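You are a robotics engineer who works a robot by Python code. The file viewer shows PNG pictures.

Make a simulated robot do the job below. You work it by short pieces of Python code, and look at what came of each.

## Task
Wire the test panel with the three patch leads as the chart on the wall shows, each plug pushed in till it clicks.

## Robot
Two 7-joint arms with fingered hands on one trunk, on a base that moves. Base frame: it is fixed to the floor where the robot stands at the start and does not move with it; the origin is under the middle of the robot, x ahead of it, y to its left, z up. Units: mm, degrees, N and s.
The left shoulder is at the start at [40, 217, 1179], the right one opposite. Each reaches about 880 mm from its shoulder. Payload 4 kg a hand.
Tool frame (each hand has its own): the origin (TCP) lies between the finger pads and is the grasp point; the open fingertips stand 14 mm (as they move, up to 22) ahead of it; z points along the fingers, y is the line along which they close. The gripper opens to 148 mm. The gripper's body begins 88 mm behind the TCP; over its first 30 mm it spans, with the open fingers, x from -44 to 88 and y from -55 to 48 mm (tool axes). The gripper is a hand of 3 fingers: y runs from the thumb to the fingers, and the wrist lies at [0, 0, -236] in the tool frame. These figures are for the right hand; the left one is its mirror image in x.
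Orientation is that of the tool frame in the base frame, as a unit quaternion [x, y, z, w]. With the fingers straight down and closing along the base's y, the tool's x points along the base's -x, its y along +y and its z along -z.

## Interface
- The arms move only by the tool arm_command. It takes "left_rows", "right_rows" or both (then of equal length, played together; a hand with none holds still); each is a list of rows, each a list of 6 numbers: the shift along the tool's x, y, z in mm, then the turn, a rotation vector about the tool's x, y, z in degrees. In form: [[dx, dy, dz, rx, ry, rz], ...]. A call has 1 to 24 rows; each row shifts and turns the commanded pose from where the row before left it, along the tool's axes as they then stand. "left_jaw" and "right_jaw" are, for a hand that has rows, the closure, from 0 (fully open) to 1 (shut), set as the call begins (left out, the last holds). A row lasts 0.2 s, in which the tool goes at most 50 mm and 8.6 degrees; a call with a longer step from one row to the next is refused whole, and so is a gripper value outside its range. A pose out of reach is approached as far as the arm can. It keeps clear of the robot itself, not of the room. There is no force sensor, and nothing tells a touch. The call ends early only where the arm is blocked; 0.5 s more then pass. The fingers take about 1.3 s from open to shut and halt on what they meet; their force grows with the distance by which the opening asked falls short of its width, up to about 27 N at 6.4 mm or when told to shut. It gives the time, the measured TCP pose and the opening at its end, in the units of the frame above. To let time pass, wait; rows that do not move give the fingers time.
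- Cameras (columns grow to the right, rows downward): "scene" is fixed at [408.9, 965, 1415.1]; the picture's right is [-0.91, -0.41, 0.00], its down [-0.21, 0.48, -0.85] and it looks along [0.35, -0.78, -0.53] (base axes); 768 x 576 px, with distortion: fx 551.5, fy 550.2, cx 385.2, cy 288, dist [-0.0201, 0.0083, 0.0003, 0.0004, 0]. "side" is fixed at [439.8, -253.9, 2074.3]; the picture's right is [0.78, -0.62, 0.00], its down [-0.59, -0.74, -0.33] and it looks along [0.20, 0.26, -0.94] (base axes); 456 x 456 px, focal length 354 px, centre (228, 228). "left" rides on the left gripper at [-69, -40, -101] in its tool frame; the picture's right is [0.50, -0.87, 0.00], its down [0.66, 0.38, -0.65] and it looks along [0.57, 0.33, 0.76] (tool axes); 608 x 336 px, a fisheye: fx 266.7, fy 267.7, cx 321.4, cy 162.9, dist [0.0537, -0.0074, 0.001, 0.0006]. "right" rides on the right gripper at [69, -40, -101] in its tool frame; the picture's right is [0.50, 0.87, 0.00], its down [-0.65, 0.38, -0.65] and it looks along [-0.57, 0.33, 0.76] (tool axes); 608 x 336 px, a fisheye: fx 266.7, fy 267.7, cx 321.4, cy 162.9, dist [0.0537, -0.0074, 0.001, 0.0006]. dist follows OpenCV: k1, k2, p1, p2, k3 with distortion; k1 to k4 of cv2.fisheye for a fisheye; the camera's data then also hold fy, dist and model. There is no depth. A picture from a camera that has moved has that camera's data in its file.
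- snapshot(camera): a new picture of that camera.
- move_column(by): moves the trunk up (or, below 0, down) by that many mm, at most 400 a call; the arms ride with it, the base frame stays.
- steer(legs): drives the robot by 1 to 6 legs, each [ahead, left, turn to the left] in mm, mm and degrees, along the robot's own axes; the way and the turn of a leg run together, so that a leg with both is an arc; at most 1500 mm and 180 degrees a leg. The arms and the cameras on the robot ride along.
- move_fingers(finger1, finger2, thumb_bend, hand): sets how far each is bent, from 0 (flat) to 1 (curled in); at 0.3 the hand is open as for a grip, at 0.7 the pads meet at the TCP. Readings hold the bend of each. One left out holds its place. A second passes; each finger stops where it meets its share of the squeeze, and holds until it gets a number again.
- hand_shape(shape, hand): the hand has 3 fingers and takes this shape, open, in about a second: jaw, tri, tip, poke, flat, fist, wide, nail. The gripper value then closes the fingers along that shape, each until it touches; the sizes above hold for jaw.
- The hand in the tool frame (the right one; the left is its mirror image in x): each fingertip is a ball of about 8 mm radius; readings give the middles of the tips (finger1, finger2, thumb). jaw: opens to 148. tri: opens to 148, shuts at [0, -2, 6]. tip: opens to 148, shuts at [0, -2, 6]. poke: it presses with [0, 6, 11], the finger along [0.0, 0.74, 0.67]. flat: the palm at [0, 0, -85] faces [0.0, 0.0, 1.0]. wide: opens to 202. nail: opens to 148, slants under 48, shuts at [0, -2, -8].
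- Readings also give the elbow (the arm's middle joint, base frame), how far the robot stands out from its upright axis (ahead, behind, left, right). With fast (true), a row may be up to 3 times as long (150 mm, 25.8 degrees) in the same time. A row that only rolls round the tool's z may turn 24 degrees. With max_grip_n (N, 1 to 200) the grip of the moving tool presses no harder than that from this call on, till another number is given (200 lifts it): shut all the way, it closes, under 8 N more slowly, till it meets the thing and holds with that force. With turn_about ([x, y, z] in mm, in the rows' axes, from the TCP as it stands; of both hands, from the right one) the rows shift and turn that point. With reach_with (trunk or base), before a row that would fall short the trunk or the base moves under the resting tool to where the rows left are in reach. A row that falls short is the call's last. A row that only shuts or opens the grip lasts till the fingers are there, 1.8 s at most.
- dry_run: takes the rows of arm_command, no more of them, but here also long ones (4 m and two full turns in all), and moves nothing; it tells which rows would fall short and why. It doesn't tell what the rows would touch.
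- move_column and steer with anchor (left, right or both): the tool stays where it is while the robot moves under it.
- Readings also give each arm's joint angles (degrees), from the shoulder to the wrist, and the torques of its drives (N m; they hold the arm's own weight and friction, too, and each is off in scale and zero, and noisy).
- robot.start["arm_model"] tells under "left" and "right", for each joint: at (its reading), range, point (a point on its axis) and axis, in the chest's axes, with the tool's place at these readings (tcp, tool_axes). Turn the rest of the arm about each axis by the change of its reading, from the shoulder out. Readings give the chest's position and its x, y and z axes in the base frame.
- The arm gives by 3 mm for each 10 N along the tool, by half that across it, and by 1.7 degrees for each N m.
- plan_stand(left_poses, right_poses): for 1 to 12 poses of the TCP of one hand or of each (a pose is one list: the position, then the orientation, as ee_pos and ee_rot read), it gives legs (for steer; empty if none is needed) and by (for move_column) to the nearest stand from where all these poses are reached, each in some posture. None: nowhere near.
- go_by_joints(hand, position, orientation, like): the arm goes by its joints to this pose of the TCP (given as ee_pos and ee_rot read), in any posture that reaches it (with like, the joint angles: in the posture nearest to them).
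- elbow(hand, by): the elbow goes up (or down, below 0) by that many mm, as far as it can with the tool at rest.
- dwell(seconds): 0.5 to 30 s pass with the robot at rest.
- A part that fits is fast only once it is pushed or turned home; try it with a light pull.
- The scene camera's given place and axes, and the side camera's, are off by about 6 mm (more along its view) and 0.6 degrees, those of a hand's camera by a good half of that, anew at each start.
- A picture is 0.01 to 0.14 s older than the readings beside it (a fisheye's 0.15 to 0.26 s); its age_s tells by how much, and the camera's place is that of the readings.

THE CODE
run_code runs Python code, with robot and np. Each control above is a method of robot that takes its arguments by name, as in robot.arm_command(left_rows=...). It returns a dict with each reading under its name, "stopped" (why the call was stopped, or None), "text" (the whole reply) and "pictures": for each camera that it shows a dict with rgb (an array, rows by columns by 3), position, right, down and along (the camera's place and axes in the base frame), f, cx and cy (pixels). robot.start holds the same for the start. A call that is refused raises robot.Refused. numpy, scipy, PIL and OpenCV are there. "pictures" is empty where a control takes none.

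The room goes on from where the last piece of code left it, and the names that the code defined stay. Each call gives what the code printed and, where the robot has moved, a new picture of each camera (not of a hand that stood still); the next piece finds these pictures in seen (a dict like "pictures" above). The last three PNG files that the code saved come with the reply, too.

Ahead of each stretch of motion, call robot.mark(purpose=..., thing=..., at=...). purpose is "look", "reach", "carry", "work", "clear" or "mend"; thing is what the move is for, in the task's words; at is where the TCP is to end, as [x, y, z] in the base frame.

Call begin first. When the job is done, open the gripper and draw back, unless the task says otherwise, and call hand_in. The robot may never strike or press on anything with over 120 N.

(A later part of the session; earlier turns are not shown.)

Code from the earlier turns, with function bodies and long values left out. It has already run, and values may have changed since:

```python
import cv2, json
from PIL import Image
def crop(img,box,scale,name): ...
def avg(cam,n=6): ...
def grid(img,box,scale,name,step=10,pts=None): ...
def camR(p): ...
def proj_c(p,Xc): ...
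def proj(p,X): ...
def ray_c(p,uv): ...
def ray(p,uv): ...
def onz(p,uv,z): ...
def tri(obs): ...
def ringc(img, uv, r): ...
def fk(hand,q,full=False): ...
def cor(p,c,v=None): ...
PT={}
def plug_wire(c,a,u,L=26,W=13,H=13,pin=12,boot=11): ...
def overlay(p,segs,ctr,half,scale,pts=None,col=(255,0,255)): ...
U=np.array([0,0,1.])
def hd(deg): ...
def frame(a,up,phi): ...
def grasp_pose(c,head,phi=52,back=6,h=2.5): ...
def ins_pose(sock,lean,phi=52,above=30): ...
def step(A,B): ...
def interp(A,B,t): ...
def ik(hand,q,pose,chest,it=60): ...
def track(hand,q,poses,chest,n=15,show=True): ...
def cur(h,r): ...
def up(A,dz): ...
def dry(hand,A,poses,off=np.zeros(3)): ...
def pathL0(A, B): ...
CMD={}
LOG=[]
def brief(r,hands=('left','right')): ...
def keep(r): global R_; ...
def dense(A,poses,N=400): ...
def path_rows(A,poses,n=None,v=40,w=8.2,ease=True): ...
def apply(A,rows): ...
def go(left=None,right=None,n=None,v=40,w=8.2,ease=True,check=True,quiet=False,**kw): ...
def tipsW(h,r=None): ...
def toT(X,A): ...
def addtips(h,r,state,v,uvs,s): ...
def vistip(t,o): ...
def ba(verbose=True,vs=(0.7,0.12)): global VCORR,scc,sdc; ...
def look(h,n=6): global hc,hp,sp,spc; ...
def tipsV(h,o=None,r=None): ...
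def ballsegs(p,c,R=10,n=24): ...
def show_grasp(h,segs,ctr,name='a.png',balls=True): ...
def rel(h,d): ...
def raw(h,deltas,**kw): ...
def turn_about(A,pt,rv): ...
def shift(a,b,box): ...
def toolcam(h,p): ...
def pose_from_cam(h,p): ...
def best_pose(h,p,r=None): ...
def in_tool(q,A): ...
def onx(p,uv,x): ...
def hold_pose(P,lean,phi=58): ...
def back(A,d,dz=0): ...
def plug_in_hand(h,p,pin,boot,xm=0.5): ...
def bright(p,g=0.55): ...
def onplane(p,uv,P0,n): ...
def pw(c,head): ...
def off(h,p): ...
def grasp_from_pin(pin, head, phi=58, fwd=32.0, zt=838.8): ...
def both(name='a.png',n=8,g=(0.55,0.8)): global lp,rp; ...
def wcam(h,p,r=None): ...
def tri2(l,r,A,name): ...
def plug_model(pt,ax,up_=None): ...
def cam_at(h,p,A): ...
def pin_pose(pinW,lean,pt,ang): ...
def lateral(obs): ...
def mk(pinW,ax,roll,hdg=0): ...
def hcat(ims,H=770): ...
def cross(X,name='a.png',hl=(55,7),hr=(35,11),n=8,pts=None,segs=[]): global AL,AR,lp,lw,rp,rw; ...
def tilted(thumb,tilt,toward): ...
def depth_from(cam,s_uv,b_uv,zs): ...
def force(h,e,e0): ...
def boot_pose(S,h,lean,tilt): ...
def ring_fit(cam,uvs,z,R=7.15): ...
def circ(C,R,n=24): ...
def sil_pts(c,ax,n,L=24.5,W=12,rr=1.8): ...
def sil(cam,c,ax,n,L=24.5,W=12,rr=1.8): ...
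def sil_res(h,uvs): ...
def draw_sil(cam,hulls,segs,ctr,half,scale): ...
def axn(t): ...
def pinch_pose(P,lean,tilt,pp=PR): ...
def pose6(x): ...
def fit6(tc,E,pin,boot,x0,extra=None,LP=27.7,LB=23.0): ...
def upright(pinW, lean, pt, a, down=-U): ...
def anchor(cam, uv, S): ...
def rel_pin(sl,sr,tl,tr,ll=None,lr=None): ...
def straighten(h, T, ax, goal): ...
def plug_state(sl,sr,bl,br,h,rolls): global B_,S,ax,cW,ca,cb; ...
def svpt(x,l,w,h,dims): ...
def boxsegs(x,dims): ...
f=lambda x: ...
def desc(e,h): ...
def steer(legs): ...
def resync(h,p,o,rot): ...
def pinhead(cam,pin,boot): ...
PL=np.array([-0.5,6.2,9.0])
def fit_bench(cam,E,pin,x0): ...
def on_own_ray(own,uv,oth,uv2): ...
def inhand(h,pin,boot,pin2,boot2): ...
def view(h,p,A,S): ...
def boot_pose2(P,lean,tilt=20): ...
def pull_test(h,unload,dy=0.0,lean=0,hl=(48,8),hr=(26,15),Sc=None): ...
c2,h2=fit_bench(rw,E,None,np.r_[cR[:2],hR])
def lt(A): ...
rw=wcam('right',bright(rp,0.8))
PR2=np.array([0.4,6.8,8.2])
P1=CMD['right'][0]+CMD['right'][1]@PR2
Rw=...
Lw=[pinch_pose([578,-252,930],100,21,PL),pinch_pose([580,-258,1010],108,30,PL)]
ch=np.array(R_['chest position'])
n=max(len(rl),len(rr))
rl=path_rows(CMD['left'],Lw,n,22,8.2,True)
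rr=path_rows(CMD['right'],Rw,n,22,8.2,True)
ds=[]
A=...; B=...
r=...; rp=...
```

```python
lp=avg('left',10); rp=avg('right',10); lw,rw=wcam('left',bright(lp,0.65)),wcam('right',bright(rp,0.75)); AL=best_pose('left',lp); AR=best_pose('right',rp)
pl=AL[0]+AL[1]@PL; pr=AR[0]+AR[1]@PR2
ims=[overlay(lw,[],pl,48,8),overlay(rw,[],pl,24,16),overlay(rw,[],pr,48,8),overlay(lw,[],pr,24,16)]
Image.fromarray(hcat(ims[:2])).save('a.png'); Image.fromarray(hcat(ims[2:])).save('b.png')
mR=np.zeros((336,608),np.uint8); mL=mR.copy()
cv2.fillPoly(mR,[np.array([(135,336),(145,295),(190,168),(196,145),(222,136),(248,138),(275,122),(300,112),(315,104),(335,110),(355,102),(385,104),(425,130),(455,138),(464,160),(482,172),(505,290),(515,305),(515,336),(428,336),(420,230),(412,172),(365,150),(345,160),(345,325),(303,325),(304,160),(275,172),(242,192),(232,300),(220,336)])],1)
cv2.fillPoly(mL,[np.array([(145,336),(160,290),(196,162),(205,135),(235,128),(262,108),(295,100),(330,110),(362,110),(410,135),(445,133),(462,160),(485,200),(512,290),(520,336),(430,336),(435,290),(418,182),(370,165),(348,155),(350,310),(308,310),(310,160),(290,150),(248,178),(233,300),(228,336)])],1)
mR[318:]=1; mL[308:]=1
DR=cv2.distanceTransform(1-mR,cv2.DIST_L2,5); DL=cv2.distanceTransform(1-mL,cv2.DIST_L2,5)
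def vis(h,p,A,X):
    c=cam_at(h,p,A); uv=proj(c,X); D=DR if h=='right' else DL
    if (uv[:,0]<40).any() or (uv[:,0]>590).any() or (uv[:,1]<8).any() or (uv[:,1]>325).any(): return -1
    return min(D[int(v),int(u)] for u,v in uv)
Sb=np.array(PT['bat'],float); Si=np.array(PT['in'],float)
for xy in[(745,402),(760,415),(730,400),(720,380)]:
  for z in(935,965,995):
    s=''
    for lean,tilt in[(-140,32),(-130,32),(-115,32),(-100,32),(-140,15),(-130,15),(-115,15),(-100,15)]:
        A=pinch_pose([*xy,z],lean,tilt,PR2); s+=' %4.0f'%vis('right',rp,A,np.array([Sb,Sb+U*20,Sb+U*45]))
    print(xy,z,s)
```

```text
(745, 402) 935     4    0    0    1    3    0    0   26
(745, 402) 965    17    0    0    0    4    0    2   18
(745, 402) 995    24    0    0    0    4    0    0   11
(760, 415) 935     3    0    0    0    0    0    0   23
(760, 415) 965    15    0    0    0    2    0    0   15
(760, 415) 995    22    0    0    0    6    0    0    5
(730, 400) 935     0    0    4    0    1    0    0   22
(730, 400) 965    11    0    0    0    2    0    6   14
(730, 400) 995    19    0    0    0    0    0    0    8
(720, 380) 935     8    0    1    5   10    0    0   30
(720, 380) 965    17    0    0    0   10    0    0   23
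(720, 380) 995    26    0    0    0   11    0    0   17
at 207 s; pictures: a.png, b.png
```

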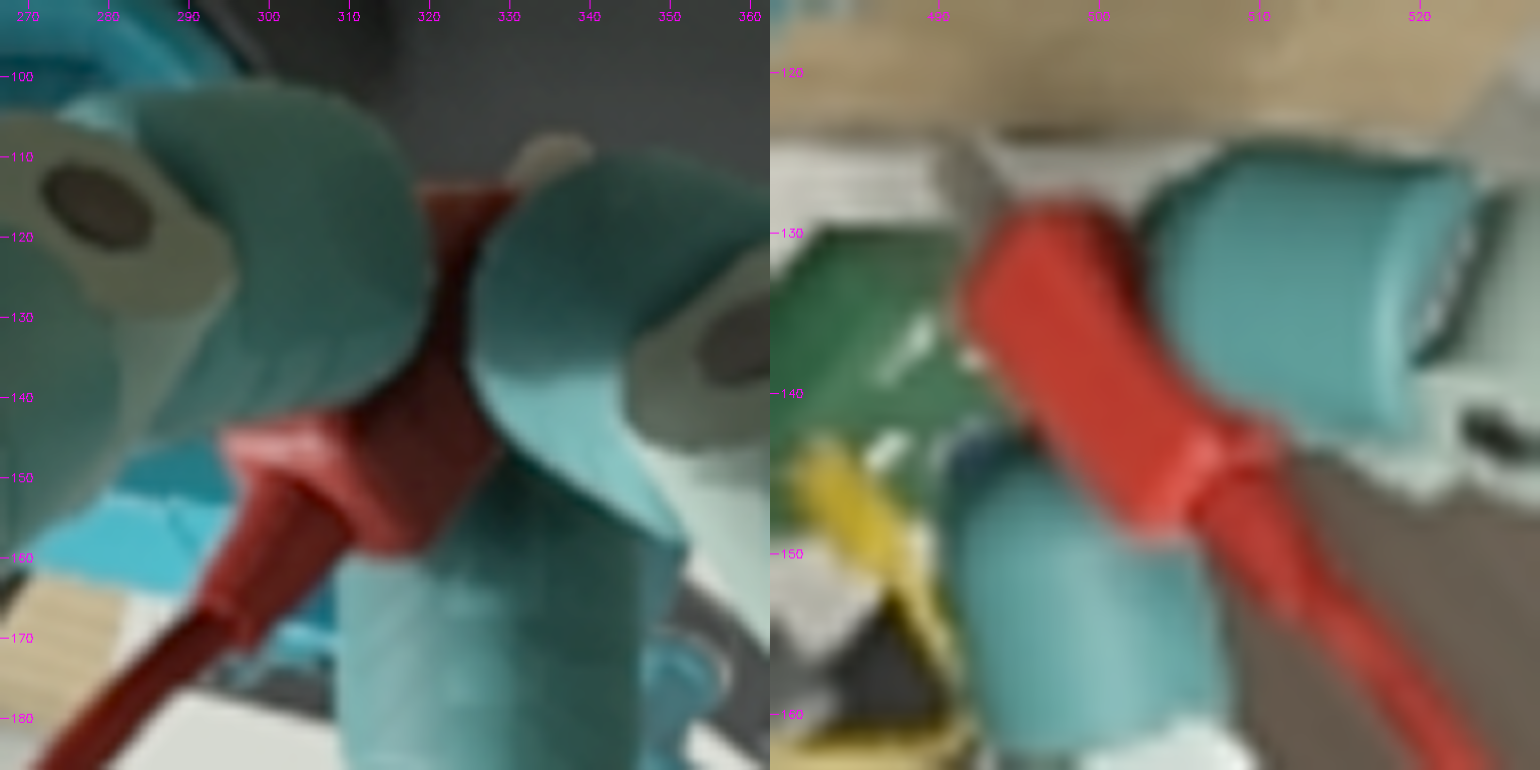

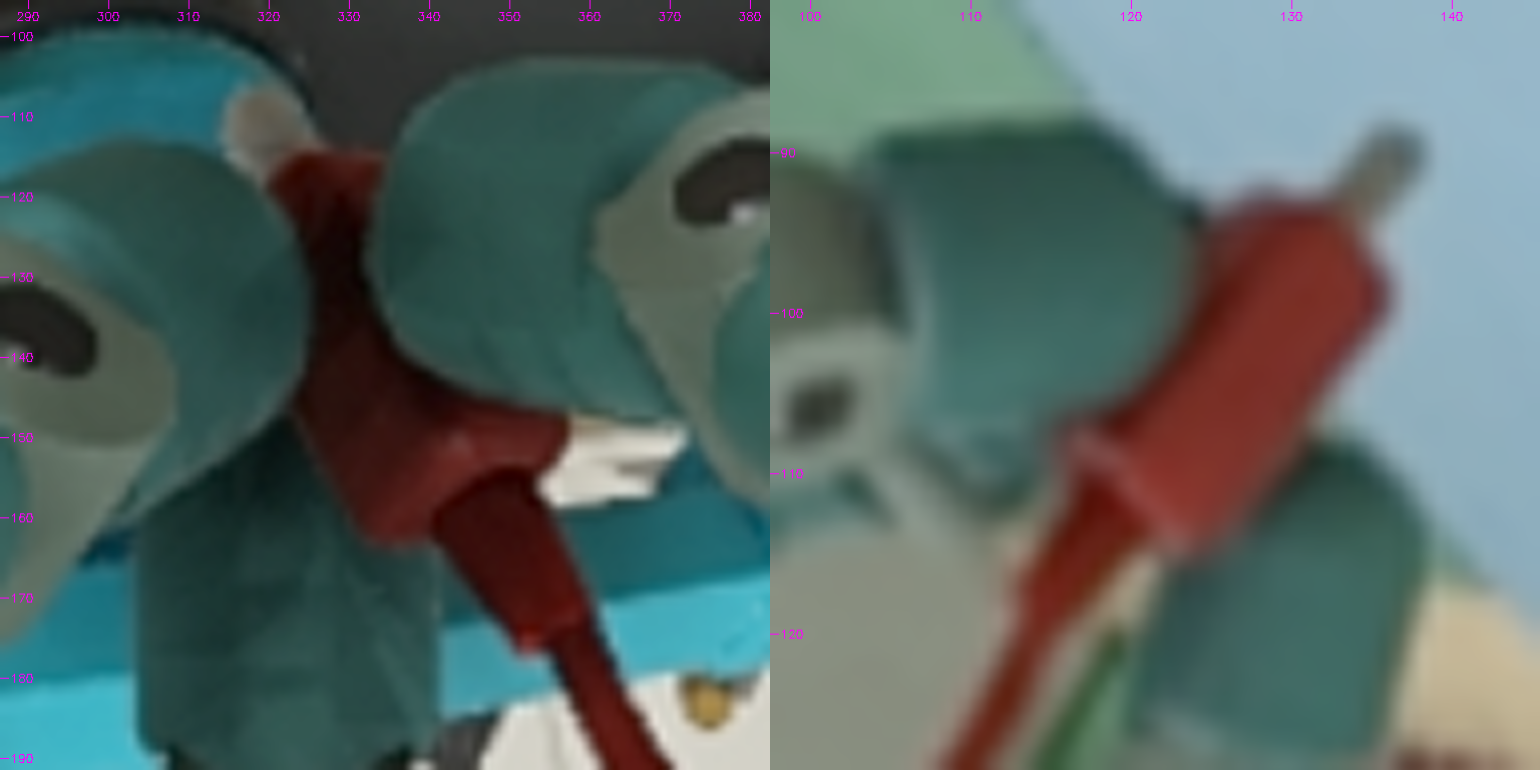

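```python
def inhand2(h,pin,boot,pin2,boot2):
    own,oth,A=(lw,rw,AL) if h=='left' else (rw,lw,AR)
    P,e1=on_own_ray(own,pin,oth,pin2); B,e2=on_own_ray(own,boot,oth,boot2); p,b=toT(P,A)[0],toT(B,A)[0]; a=(p-b)/np.linalg.norm(p-b)
    print(h,'ball',p.round(1),'boot',b.round(1),'len %.1f'%np.linalg.norm(p-b),'axis',a.round(3),'miss %.1f %.1f'%(e1,e2),'ang %.1f'%np.degrees(np.arctan2(-a[1],a[2])),'world axis',(A[1]@a).round(2))
    c=p-a*19.05; n=np.array([0,-a[2],a[1]]); n/=np.linalg.norm(n)
    for nm,t in zip(('f1','f2','th'),R_[h+'_fingertips']): d=np.array(t)-c; print('  ',nm,'s %.1f n %.1f side %.1f'%(d@a,d@n,d@np.cross(a,n)))
    return p,a
bL_,aL_=inhand2('left',(335.9,112.8),(294.3,168.1),(491.5,126.2),(512.7,152.7))
bR_,aR_=inhand2('right',(319.7,111.3),(355.4,174.3),(136.2,90.2),(114.0,118.3))
tl=toolcam('left',lp); tl['rgb']=lw['rgb']; tr=toolcam('right',rp); tr['rgb']=rw['rgb']
EL=np.array([(430,187),(470,187),(510,189),(221,432),(228,452),(380,557),(410,557),(432,545),(470,492),(495,458),(280,415)])/8.02+[266.5,90.5]
ER=np.array([(275,178),(300,152),(340,152),(378,156),(298,410),(330,470),(365,535),(390,546),(420,544),(568,428),(565,445)])/8.02+[286.5,95.5]
xL=fit6(tl,EL[:-1],np.array((335.9,112.8)),np.array((294.3,168.1)),np.r_[bL_-aL_*19,32,0,0],LP=19.05)
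xR=fit6(tr,ER,np.array((319.7,111.3)),np.array((355.4,174.3)),np.r_[bR_-aR_*19,32,0,0],LP=19.05)
ims=[]
for tc,x in((tl,xL),(tr,xR)):
    c,a,n=pose6(x); ims.append(draw_sil(tc,[sil(tc,c,a,n,24.3,12.1)],[(c-a*23,c+a*19.05)],c,48,8))
Image.fromarray(hcat(ims)).save('a.png')
```

```text
left ball [ 1.9 -5.6 29.1] boot [ 0.4 18.5 -5.5] len 42.1 axis [ 0.03 -0.57  0.82] miss 2.8 1.0 ang 34.8 world axis [ 0.01  0.1  -1.  ]
   f1 s -5.2 n 2.8 side -13.4
   f2 s -5.2 n 1.2 side 12.7
   th s 1.7 n 15.1 side -0.9
right ball [ 2.7 -3.9 29.3] boot [-1.2 18.7 -6.5] len 42.6 axis [ 0.09 -0.53  0.84] miss 0.4 0.1 ang 32.2 world axis [-0.1  -0.06 -0.99]
   f1 s -4.7 n 2.3 side 12.5
   f2 s -4.6 n 2.1 side -12.7
   th s 1.3 n 16.1 side -1.1
fit [ 0.9  5.4 12.8 35.1  1.8  2.8] rms 0.33 pin [ 1.5 -5.5 28.4] axis [ 0.03 -0.57  0.82]
fit [ 0.3  7.1 13.9 34.8  7.1 -8. ] rms 0.43 pin [ 2.7 -3.7 29.4] axis [ 0.12 -0.57  0.81]
at 207 s; pictures: a.png
```

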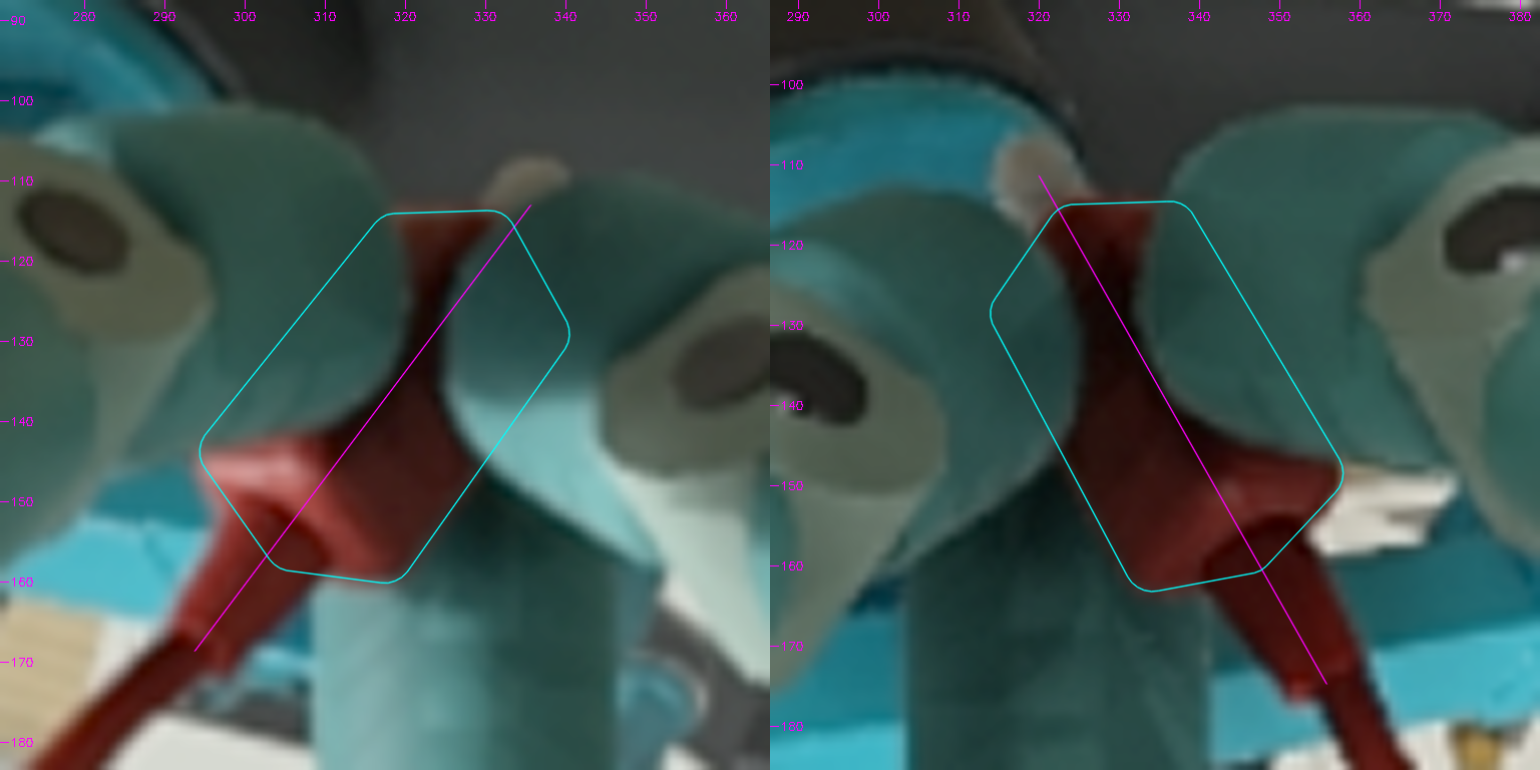

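```python
aL=np.array([0.03,-0.57,0.82]); aL/=np.linalg.norm(aL); aR=np.array([0.10,-0.55,0.83]); aR/=np.linalg.norm(aR)
ballL=np.array([1.6,-5.5,28.7]); ballR=np.array([2.7,-3.8,29.3]); tipL=ballL+3.25*aL; tipR=ballR+3.25*aR
b0=np.array(R_['robot x, y, heading']); ch0=np.array(R_['chest position'])
for base in[(205,420),(200,400)]:
    d=np.array([base[0]-b0[0],base[1]-b0[1],0]); ch=ch0+d
    print('---',base)
    for ll in(100,110):
        L1=upright(Sb+U*14,ll,tipL,aL); L2=boot_pose2(Sb+U*36,ll,20)
        track('left',np.array(R_['left_joint angles']),[up(L1,50),L1,L2,pinch_pose([790,600,965],75,24,PL)],ch)
        print(view('left',lp,L1,Sb))
    H=pinch_pose([742,400,975],-140,32,PR2); R1=upright(Si+U*14,-130,tipR,aR); R2=boot_pose2(Si+U*36,-130,20)
    track('right',np.array(R_['right_joint angles']),[H,R1,R2],ch)
    print(view('right',rp,H,Sb),vis('right',rp,H,np.array([Sb,Sb+U*20,Sb+U*45])),view('right',rp,R1,Si))
```

```text
--- (205, 420)
left [887. 544. 966.] q [  84.   19.  -73.   38. -102.   97.   86.] err 0.0 worst 0.1 elbow [ 599.  733. 1146.] wrist [ 872.  678. 1160.]
left [887. 544. 916.] q [  79.   18.  -73.   35. -102.   93.   84.] err 0.0 worst 0.0 elbow [ 597.  726. 1119.] wrist [ 872.  678. 1110.]
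left [889. 539. 913.] q [  84.   14.  -81.   36. -111.   95.   92.] err 0.1 worst 0.1 elbow [ 606.  695. 1142.] wrist [ 875.  618. 1135.]
left [793. 609. 971.] q [  87.   34.  -83.   65. -105.  106.   73.] err 0.1 worst 0.3 elbow [ 565.  819. 1166.] wrist [ 818.  702. 1186.]
px [[349.0, 95.0], [310.0, 148.0]] dist 163 elev 42 head -47
left [885. 544. 966.] q [  80.   25.  -70.   53. -107.   89.  107.] err 0.0 worst 0.0 elbow [ 586.  767. 1130.] wrist [ 847.  673. 1160.]
left [885. 544. 916.] q [  76.   24.  -69.   52. -107.   85.  106.] err 0.0 worst 0.0 elbow [ 583.  762. 1103.] wrist [ 847.  673. 1110.]
left [888. 539. 913.] q [  82.   17.  -79.   46. -115.   91.  109.] err 0.1 worst 0.1 elbow [ 601.  719. 1135.] wrist [ 860.  614. 1135.]
left [793. 609. 971.] q [  87.   34.  -82.   65. -105.  107.   73.] err 0.1 worst 0.2 elbow [ 565.  819. 1166.] wrist [ 818.  702. 1186.]
px [[349.0, 95.0], [310.0, 148.0]] dist 163 elev 42 head -37
right [735. 393. 978.] q [  63.   23.  -53.  114. -164.  118.  172.] err 0.3 worst 0.3 elbow [ 562.   85. 1036.] wrist [ 639.  313. 1178.]
right [761. 428. 896.] q [  59.   21.  -63.  105. -164.   99.  172.] err 5.4 worst 5.4 elbow [ 554.  102. 1006.] wrist [ 656.  347. 1091.]
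right [765. 432. 893.] q [  67.   16.  -66.   90. -152.  106.  163.] err 0.1 worst 0.6 elbow [ 581.  134. 1047.] wrist [ 714.  371. 1114.]
px [[408.0, 86.0], [432.0, 110.0]] dist 348 elev 29 head 28 19.578297 px [[308.0, 90.0], [343.0, 151.0]] dist 161 elev 38 head 11
--- (200, 400)
left [887. 544. 966.] q [  85.   19.  -74.   32. -102.   99.   80.] err 0.0 worst 0.2 elbow [ 595.  710. 1151.] wrist [ 872.  678. 1160.]
left [887. 544. 916.] q [  80.   17.  -73.   29. -101.   95.   78.] err 0.0 worst 0.0 elbow [ 594.  700. 1125.] wrist [ 872.  678. 1110.]
left [889. 539. 913.] q [  84.   14.  -82.   32. -110.   96.   87.] err 0.1 worst 0.1 elbow [ 601.  675. 1144.] wrist [ 875.  618. 1135.]
left [793. 609. 971.] q [  88.   35.  -83.   62. -105.  108.   69.] err 0.1 worst 0.3 elbow [ 558.  802. 1168.] wrist [ 818.  702. 1186.]
px [[349.0, 95.0], [310.0, 148.0]] dist 163 elev 42 head -47
left [885. 544. 966.] q [  81.   25.  -70.   50. -106.   90.  103.] err 0.1 worst 0.1 elbow [ 580.  750. 1134.] wrist [ 847.  673. 1160.]
left [885. 544. 916.] q [  76.   25.  -69.   48. -106.   86.  101.] err 0.0 worst 0.0 elbow [ 578.  745. 1106.] wrist [ 847.  673. 1110.]
left [888. 539. 913.] q [  83.   18.  -79.   43. -114.   92.  106.] err 0.1 worst 0.1 elbow [ 595.  703. 1136.] wrist [ 860.  614. 1135.]
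left [793. 609. 971.] q [  88.   35.  -83.   62. -105.  108.   68.] err 0.1 worst 0.2 elbow [ 558.  802. 1168.] wrist [ 818.  702. 1186.]
px [[349.0, 95.0], [310.0, 148.0]] dist 163 elev 42 head -37
right [735. 393. 978.] q [  64.   20.  -54.  111. -164.  118.  172.] err 6.3 worst 6.3 elbow [ 565.   82. 1039.] wrist [ 639.  313. 1178.]
right [761. 428. 896.] q [  59.   18.  -64.  103. -164.   98.  172.] err 9.1 worst 9.1 elbow [ 555.  100. 1008.] wrist [ 657.  347. 1091.]
right [765. 432. 893.] q [  67.   12.  -66.   87. -153.  105.  163.] err 0.1 worst 4.3 elbow [ 581.  134. 1049.] wrist [ 714.  370. 1114.]
px [[408.0, 86.0], [432.0, 110.0]] dist 348 elev 29 head 28 19.578297 px [[308.0, 90.0], [343.0, 151.0]] dist 161 elev 38 head 11
at 207 s; pictures: none, as the robot has not moved
```

```python
print([ (j['range']) for j in robot.start['arm_model']['right']['joints']] if 'joints' in robot.start['arm_model']['right'] else robot.start['arm_model']['right'])
for base in[(200,475),(198,500)]:
    d=np.array([base[0]-b0[0],base[1]-b0[1],0]); ch=ch0+d
    print('---',base)
    for ll in(106,):
        L1=upright(Sb+U*14,ll,tipL,aL); L2=boot_pose2(Sb+U*36,ll,20); LP_=pinch_pose([790,610,965],78,24,PL)
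        track('left',np.array(R_['left_joint angles']),[up(L1,50),L1,L2,LP_],ch)
        print(view('left',lp,L1,Sb),view('left',lp,LP_,Si),vis('left',lp,LP_,np.array([Si,Si+U*20,Si+U*45])))
    H=pinch_pose([738,396,980],-137,32,PR2); R1=upright(Si+U*14,-122,tipR,aR); R2=boot_pose2(Si+U*36,-122,20)
    track('right',np.array(R_['right_joint angles']),[H,R1,R2],ch)
    print(view('right',rp,H,Sb),vis('right',rp,H,np.array([Sb,Sb+U*20,Sb+U*45])),view('right',rp,R1,Si))
```

```text
{'at': [109.3, 60.17, -76.87, 124.95, -116.76, 138.24, 107.4], 'range': [[-66.0, 170.0], [-23.0, 147.0], [-147.0, 147.0], [2.0, 144.0], [-164.0, 164.0], [-164.0, 164.0], [-172.0, 172.0]], 'point': [[35.1, -145.2, 1.1], [35.1, -215.4, 1.2], [86.5, -310.4, 19.5], [228.0, -517.6, 77.2], [280.5, -451.1, 117.5], [341.3, -282.2, 176.2], [341.7, -282.2, 121.2]], 'axis': [[0.0, -1.0, 0.001], [0.3345, -0.0009, -0.9424], [0.4688, -0.8673, 0.1672], [-0.5115, -0.1122, 0.8519], [0.3218, 0.8943, 0.3109], [-0.2557, 0.826, -0.5024], [0.007, -0.0005, -1.0]], 'slides': [False, False, False, False, False, False, False], 'tcp': [343.0, -282.3, -59.5], 'tool_axes': [[-1.0, -0.0003, -0.007], [-0.0003, 1.0, -0.0006], [0.007, -0.0005, -1.0]]}
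--- (200, 475)
left [886. 544. 966.] q [  82.   17.  -71.   46. -106.   89.  103.] err 0.1 worst 0.1 elbow [ 596.  773. 1136.] wrist [ 857.  676. 1160.]
left [886. 544. 916.] q [  77.   16.  -70.   44. -106.   85.  101.] err 0.0 worst 0.0 elbow [ 593.  767. 1109.] wrist [ 857.  676. 1110.]
left [888. 539. 913.] q [  83.    8.  -80.   36. -114.   92.  104.] err 0.1 worst 0.1 elbow [ 605.  716. 1140.] wrist [ 866.  616. 1135.]
left [792. 619. 971.] q [  86.   30.  -81.   67. -106.  104.   82.] err 0.1 worst 0.3 elbow [ 571.  852. 1161.] wrist [ 812.  713. 1186.]
px [[349.0, 95.0], [310.0, 148.0]] dist 163 elev 42 head -41 px [[246.0, 103.0], [226.0, 128.0]] dist 335 elev 36 head -84 3.0
right [731. 389. 983.] q [  66.   34.  -55.  115. -149.  107.  172.] err 0.1 worst 0.3 elbow [ 535.   74. 1064.] wrist [ 640.  304. 1183.]
right [762. 427. 896.] q [  65.   32.  -71.  105. -145.   82.  170.] err 0.1 worst 0.1 elbow [ 539.   89. 1051.] wrist [ 670.  332. 1091.]
right [766. 432. 893.] q [  78.   26.  -82.   91. -128.   86.  161.] err 0.1 worst 0.1 elbow [ 575.  127. 1108.] wrist [ 723.  363. 1114.]
px [[403.0, 91.0], [426.0, 114.0]] dist 357 elev 29 head 30 12.987598 px [[308.0, 90.0], [343.0, 151.0]] dist 161 elev 38 head 19
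--- (198, 500)
left [886. 544. 966.] q [  82.   14.  -70.   44. -107.   88.  105.] err 0.2 worst 0.2 elbow [ 598.  778. 1137.] wrist [ 857.  676. 1160.]
left [886. 544. 916.] q [  78.   13.  -70.   41. -107.   84.  103.] err 0.0 worst 0.0 elbow [ 595.  772. 1110.] wrist [ 857.  676. 1110.]
left [888. 539. 913.] q [  84.    4.  -80.   30. -114.   91.  103.] err 0.1 worst 0.1 elbow [ 604.  713. 1142.] wrist [ 866.  616. 1135.]
left [792. 619. 971.] q [  86.   27.  -80.   66. -107.  103.   84.] err 0.1 worst 0.3 elbow [ 576.  860. 1160.] wrist [ 812.  713. 1186.]
px [[349.0, 95.0], [310.0, 148.0]] dist 163 elev 42 head -41 px [[246.0, 103.0], [226.0, 128.0]] dist 335 elev 36 head -84 3.0
right [731. 389. 983.] q [  67.   39.  -56.  115. -145.  102.  172.] err 0.1 worst 0.2 elbow [ 521.   75. 1074.] wrist [ 640.  304. 1183.]
right [762. 427. 896.] q [  67.   36.  -73.  106. -141.   78.  169.] err 0.1 worst 0.1 elbow [ 529.   93. 1063.] wrist [ 670.  332. 1091.]
right [766. 432. 893.] q [  79.   29.  -84.   92. -125.   84.  160.] err 0.1 worst 0.1 elbow [ 566.  132. 1117.] wrist [ 723.  363. 1114.]
px [[403.0, 91.0], [426.0, 114.0]] dist 357 elev 29 head 30 12.987598 px [[308.0, 90.0], [343.0, 151.0]] dist 161 elev 38 head 19
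at 207 s; pictures: none, as the robot has not moved
```

```python
b0=np.array(R_['robot x, y, heading']); d=np.array([200-b0[0],470-b0[1]]); th=np.radians(b0[2])
leg=[float(d@[np.cos(th),np.sin(th)]),float(d@[-np.sin(th),np.cos(th)]),0]
print(leg)
robot.mark(purpose='carry',thing='red lead',at=(CMD['left'][0]+[d[0],d[1],0]).round().tolist())
r=steer([leg])
lp=avg('left',6); rp=avg('right',6)
print(off('left',lp),off('right',rp))
resync('left',lp,[-1,-1,1.5],[.3,-.3,0]); resync('right',rp,[-1.5,-.5,1.8],[.1,-.2,.4])
lw,rw=wcam('left',bright(lp,0.7)),wcam('right',bright(rp,0.8))
Image.fromarray(hcat([overlay(lw,[],Sb,55,7,proj(lw,np.array([Sb,Si,PT['out']]))),overlay(rw,[],Si,55,7,proj(rw,np.array([Sb,Si,PT['out']])))])).save('a.png')
```

```text
[33.13217769720416, 835.289051048223, 0]
t 211.2 stopped None base [199.8, 463.9, 0.9] chest [204.7, 462.6, 1175.0]
left [600.9, 582.4, 1017.9] off cmd (base) [-2.6 -2.1  3.2] rot [ 0.3 -0.3  0.1] w 4.0 bend [0.66, 0.65, 0.7] tips [[-12.4, 5.7, 7.9], [13.7, 7.5, 8.2], [0.4, -8.1, 6.2]]
   q [77.2, 50.4, -62.6, 132.4, -117.5, 94.5, 159.8] elbow [483.3, 947.5, 1133.5] tau [14.22, 2.06, 6.04, 0.04, -0.11, -0.19, 0.05]
right [601.1, 310.2, 1014.8] off cmd (base) [-1.  -0.9  0.7] rot [ 0.1 -0.1  0.4] w 4.9 bend [0.66, 0.66, 0.7] tips [[13.0, 7.4, 7.2], [-12.1, 6.3, 9.2], [0.0, -8.1, 5.9]]
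   q [79.8, 57.3, -65.7, 128.2, -108.1, 93.2, 142.5] elbow [463.1, -41.0, 1149.9] tau [13.84, 1.56, 6.76, -0.44, 0.24, -0.34, -0.02]
[-2.01 -1.31  2.39] [-0.62 -1.38  0.72]
at 211 s; pictures: scene, right, left, side, a.png
```

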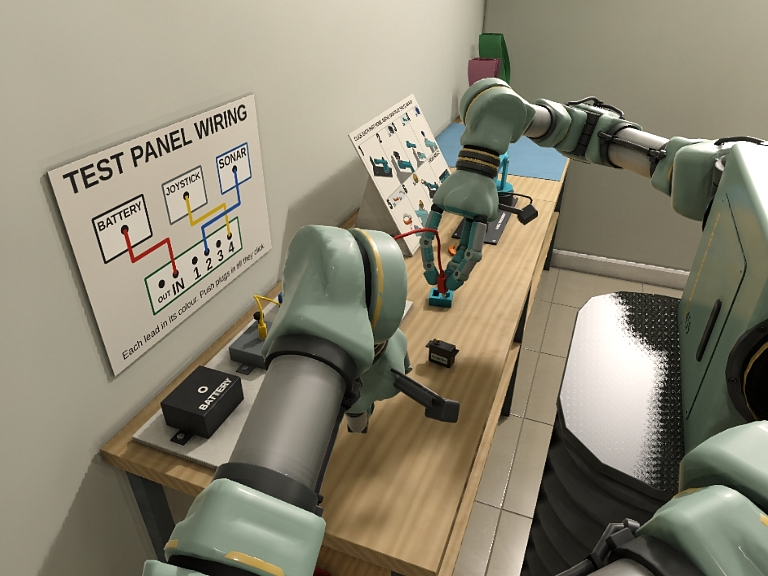

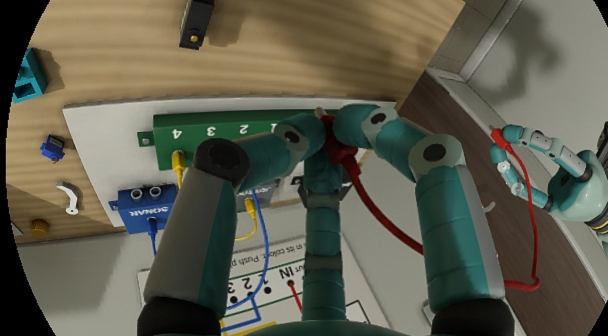

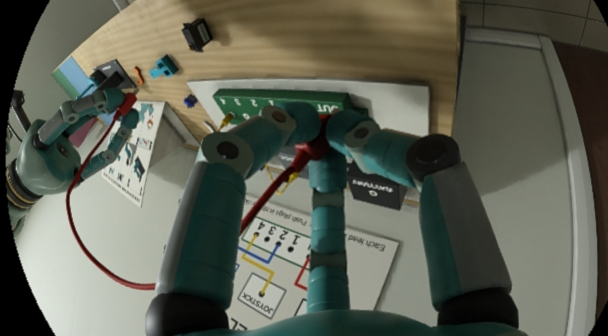

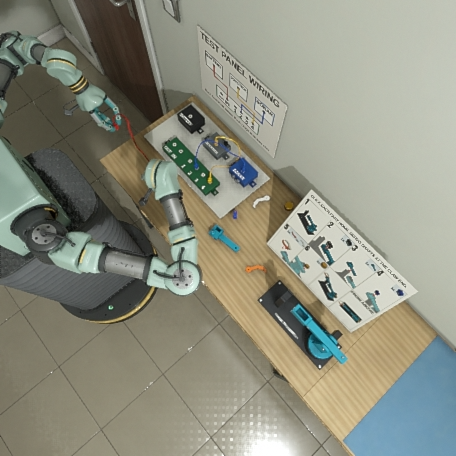

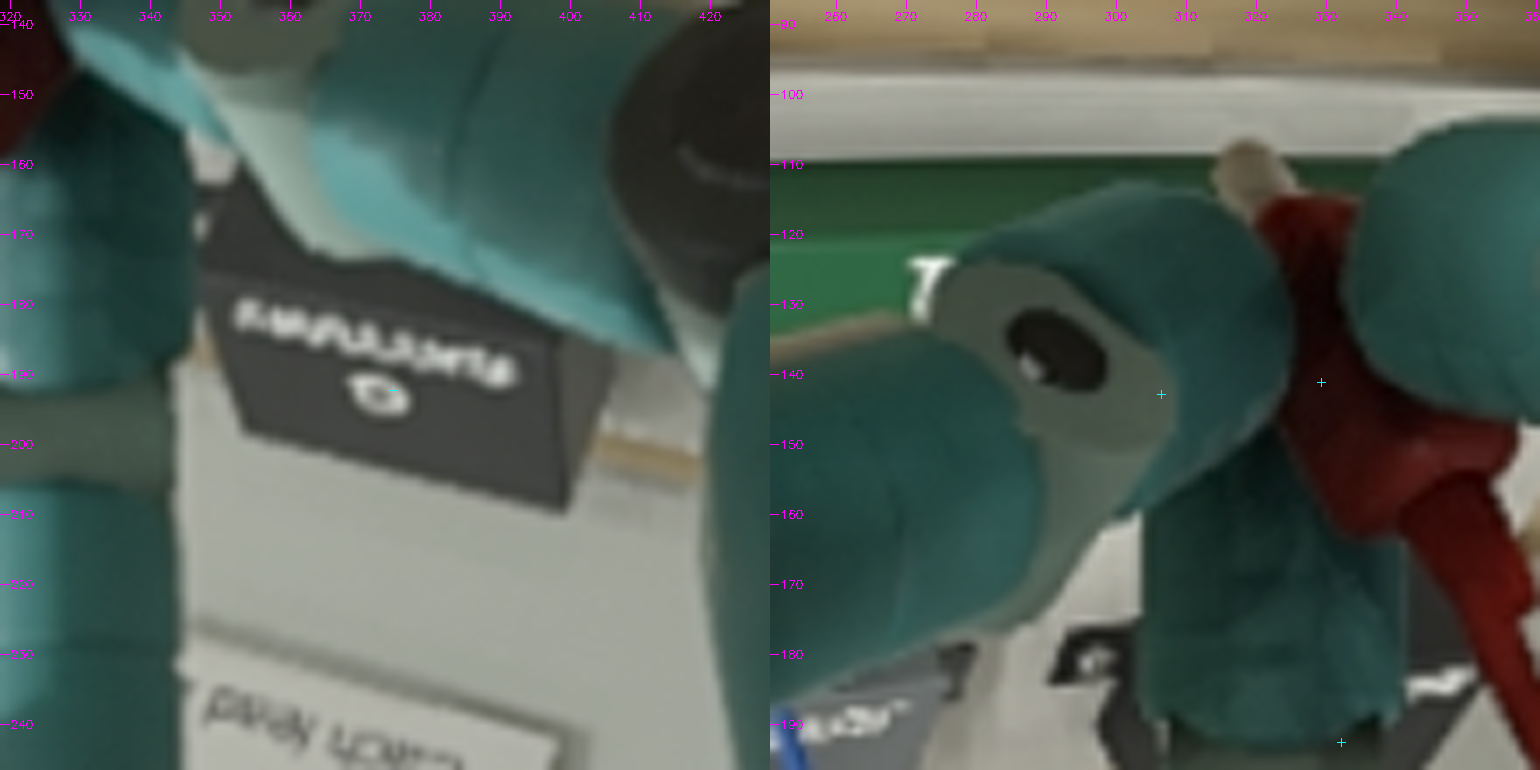

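```python
oL=np.array([-1,-1,1.5]); oR=np.array([-1.5,-.5,1.8])
Sb2=Sb+[-1,-1.5,0.8]
L1=upright(Sb2+U*14-oL,106,tipL,aL)
H=pinch_pose([728,402,945],-101,15,PR2)
print(view('right',rp,H,Sb),vis('right',rp,H,np.array([Sb,Sb+U*20,Sb+U*45,Sb+U*60])))
Lw=[(L1[0]+[-110,10,70],L1[1]),(L1[0]+[-25,2,32],L1[1]),L1]; Rw=[pinch_pose([670,370,985],-100,22,PR2),H]
ch=np.array(R_['chest position'])
track('left',np.array(R_['left_joint angles']),Lw,ch); track('right',np.array(R_['right_joint angles']),Rw,ch)
robot.mark(purpose='carry',thing='red lead plug to BATTERY',at=L1[0].round().tolist())
r=go(left=Lw,right=Rw,n=13,v=32)
cross(Sb2+U*12,hl=(40,9.6),hr=(26,15),pts=np.array([Sb2]))
print(AL[0],off('left',lp),AL[0]+AL[1]@tipL-Sb2,AL[1]@aL)
```

```text
px [[365.0, 207.0], [377.0, 237.0]] dist 350 elev 28 head 38 20.0
left [776. 553. 986.] q [  77.   36.  -67.   88. -110.   87.  129.] err 0.2 worst 0.3 elbow [ 548.  870. 1116.] wrist [ 747.  685. 1179.]
left [861. 545. 948.] q [  78.   23.  -70.   58. -107.   87.  109.] err 0.2 worst 0.2 elbow [ 582.  798. 1116.] wrist [ 832.  677. 1141.]
left [886. 543. 916.] q [  77.   17.  -70.   43. -106.   86.  100.] err 0.1 worst 0.1 elbow [ 591.  760. 1109.] wrist [ 857.  675. 1109.]
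right [669. 361. 990.] q [  83.   41.  -74.  112. -116.   97.  141.] err 0.1 worst 0.1 elbow [ 533.   29. 1149.] wrist [ 653.  274. 1209.]
right [727. 393. 951.] q [  84.   29.  -81.   95. -121.   98.  136.] err 0.0 worst 0.0 elbow [ 572.   95. 1150.] wrist [ 715.  333. 1179.]
rows 13
t 214.7 stopped None base [199.8, 463.9, 0.9] chest [205.8, 464.2, 1174.8]
left [886.6, 543.6, 919.7] off cmd (base) [0.5 0.1 3.9] rot [ 0.6 -0.1  0. ] w 3.3 bend [0.66, 0.65, 0.7] tips [[-12.4, 5.7, 7.9], [13.7, 7.5, 8.2], [0.4, -8.1, 6.2]]
   q [77.6, 17.3, -69.2, 46.2, -107.7, 86.3, 102.0] elbow [583.5, 771.0, 1110.0] tau [23.4, 0.87, 5.16, 2.29, 0.34, 0.0, 0.07]
right [725.8, 395.2, 953.7] off cmd (base) [-0.9  1.8  2.5] rot [-0.1 -0.2  0.5] w 4.9 bend [0.66, 0.66, 0.7] tips [[13.0, 7.4, 7.2], [-12.1, 6.3, 9.2], [0.0, -8.1, 5.9]]
   q [85.0, 30.5, -80.5, 97.8, -121.4, 99.5, 137.3] elbow [574.6, 91.6, 1150.0] tau [18.6, -0.2, 7.85, 0.8, 0.15, -0.17, -0.1]
[885.66 543.58 919.29] [-0.43  0.11  3.51] [ 0.66  1.4  15.92] [ 0.    0.01 -1.  ]
at 215 s; pictures: scene, right, left, side, a.png
```

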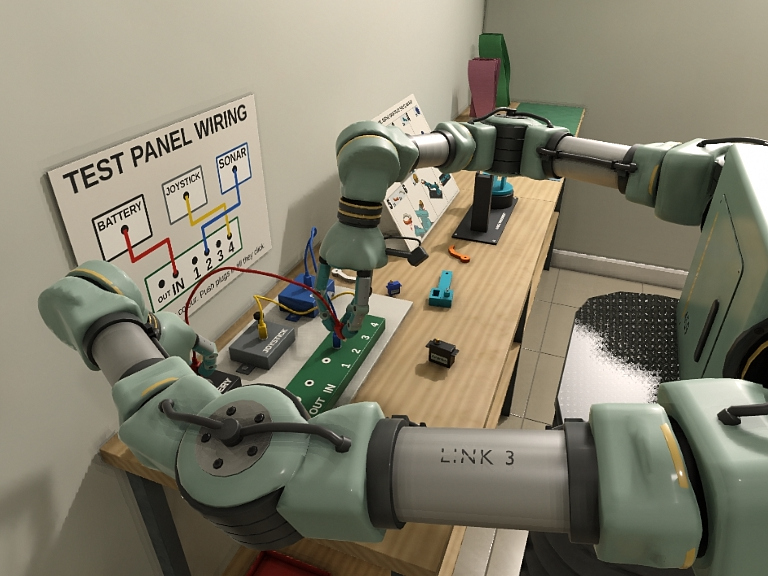

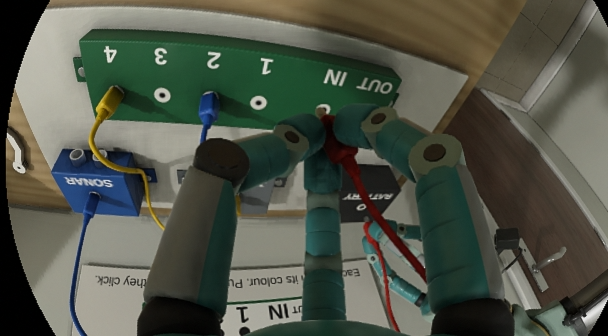

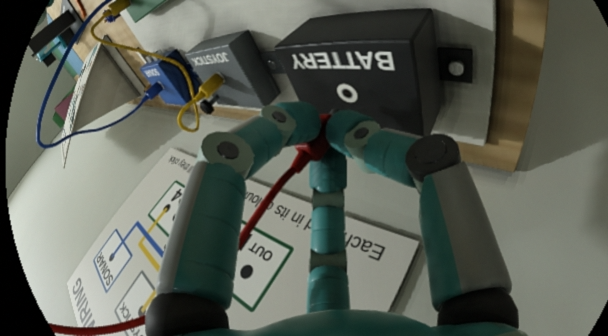

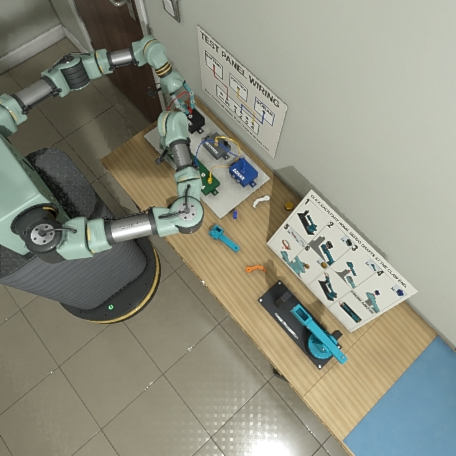

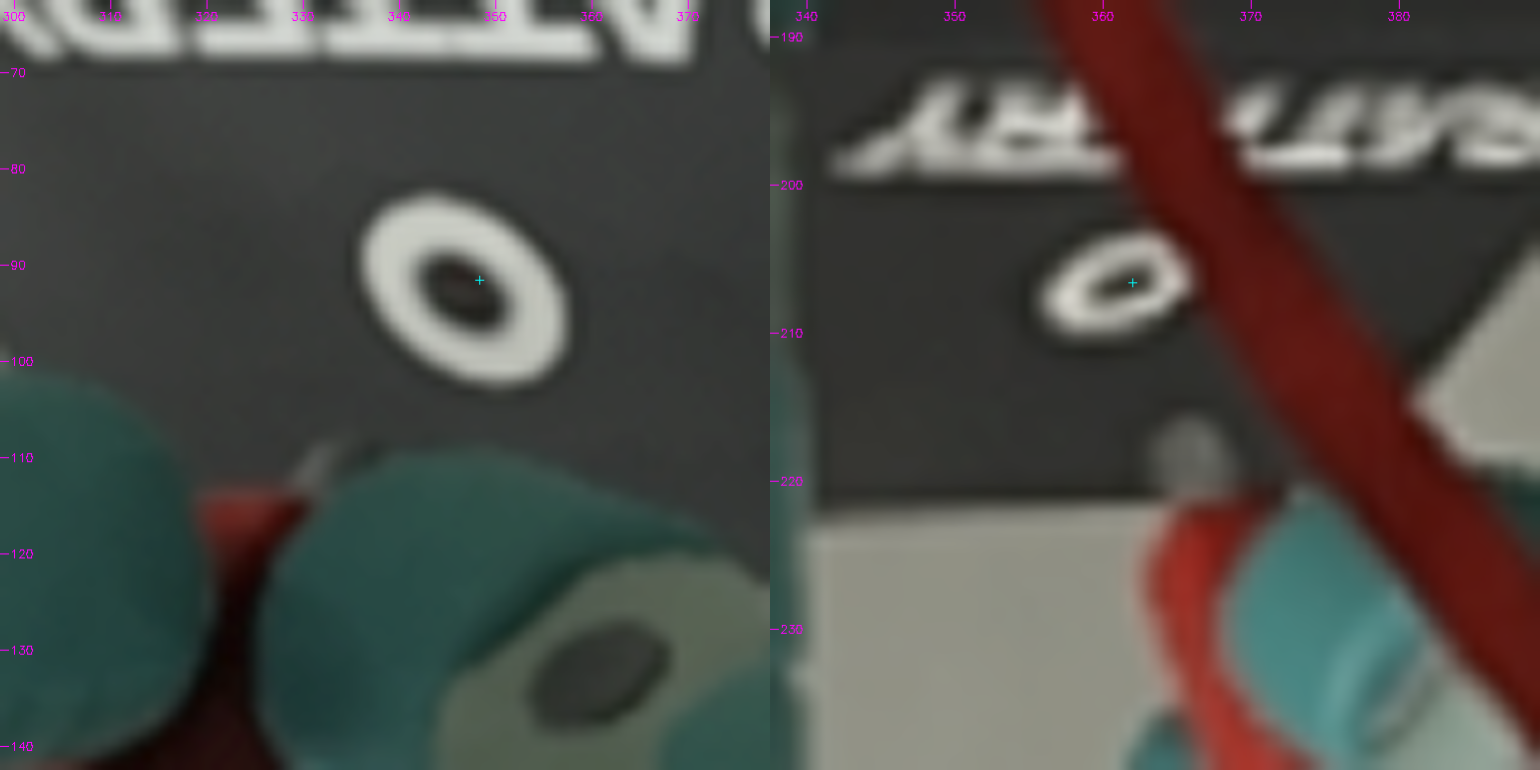

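```python
def enh(p,X,half,scale,lo=20,hi=130,segs=[],pts=None):
    q=dict(p); q['rgb']=np.clip((p['rgb'].astype(float)-lo)*255/(hi-lo),0,255).astype(np.uint8); return overlay(q,segs,X,half,scale,pts)
S,T,_,ca,cb=rel_pin((346.7,92.4),(360.9,206.7),(335.9,112.8),(365.7,218.0))
Tm=AL[0]+AL[1]@ballL; print('model ball - S (own cam anchored)',Tm+ca['position']-lw['position']-S)
segs=[(T,T+U*42),(S,S+U*8)]
Image.fromarray(hcat([enh(ca,T,24,16,segs=segs),enh(cb,T+U*8,26,15,30,200,segs=segs)])).save('a.png')
```

```text
socket [889.6 529.9 873.2] [[0.1, -0.2], [-0.0, 0.1]] tip-socket [ 1.19  1.6  17.18] [[0.29, -0.76], [-0.07, 0.36]]
model ball - S (own cam anchored) [-0.09  2.72 19.21]
at 215 s; pictures: a.png
```

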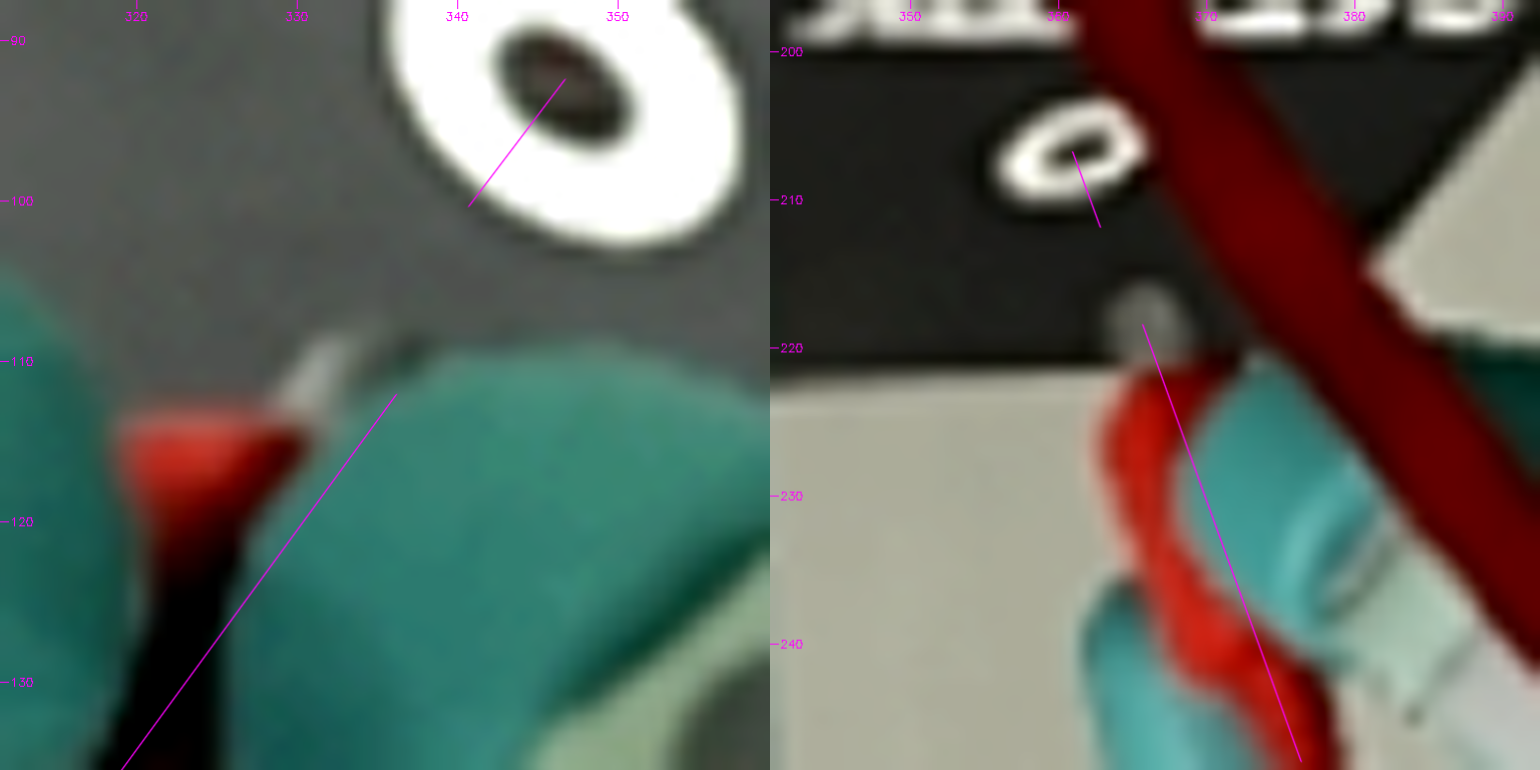

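```python
robot.mark(purpose='carry',thing='red lead plug to BATTERY',at=(AL[0]+[-0.6,-1.7,-12]).round().tolist())
A_prev=AL
r=raw('left',[(-0.4,-1.2,-7),(-0.2,-0.5,-5)])
cross(S+U*6,hl=(24,16),hr=(20,19),n=12)
print(AL[0]-A_prev[0],off('left',lp),AL[0]+AL[1]@ballL-S,AL[1]@aL)
Image.fromarray(hcat([enh(lw,S+U*5,24,16,20,200),enh(rw,S+U*8,20,19,30,220)])).save('a.png')
```

```text
t 215.5 stopped None base [199.8, 463.9, 0.9] chest [205.8, 464.2, 1174.8]
left [885.1, 544.3, 905.4] off cmd (base) [-0.4  2.5  1.6] rot [ 0.3 -0.2  0.2] w 3.3 bend [0.66, 0.65, 0.7] tips [[-12.4, 5.7, 7.9], [13.7, 7.5, 8.2], [0.4, -8.1, 6.2]]
   q [76.5, 17.2, -69.2, 46.0, -107.7, 85.2, 101.8] elbow [586.7, 765.9, 1101.6] tau [22.83, 0.65, 5.19, 2.33, 0.34, -0.08, 0.06]
[ -0.46   0.27 -12.92] [-0.29  2.08  2.59] [-0.42  2.88  6.42] [ 0.    0.01 -1.  ]
at 216 s; pictures: scene, left, side, a.png
```

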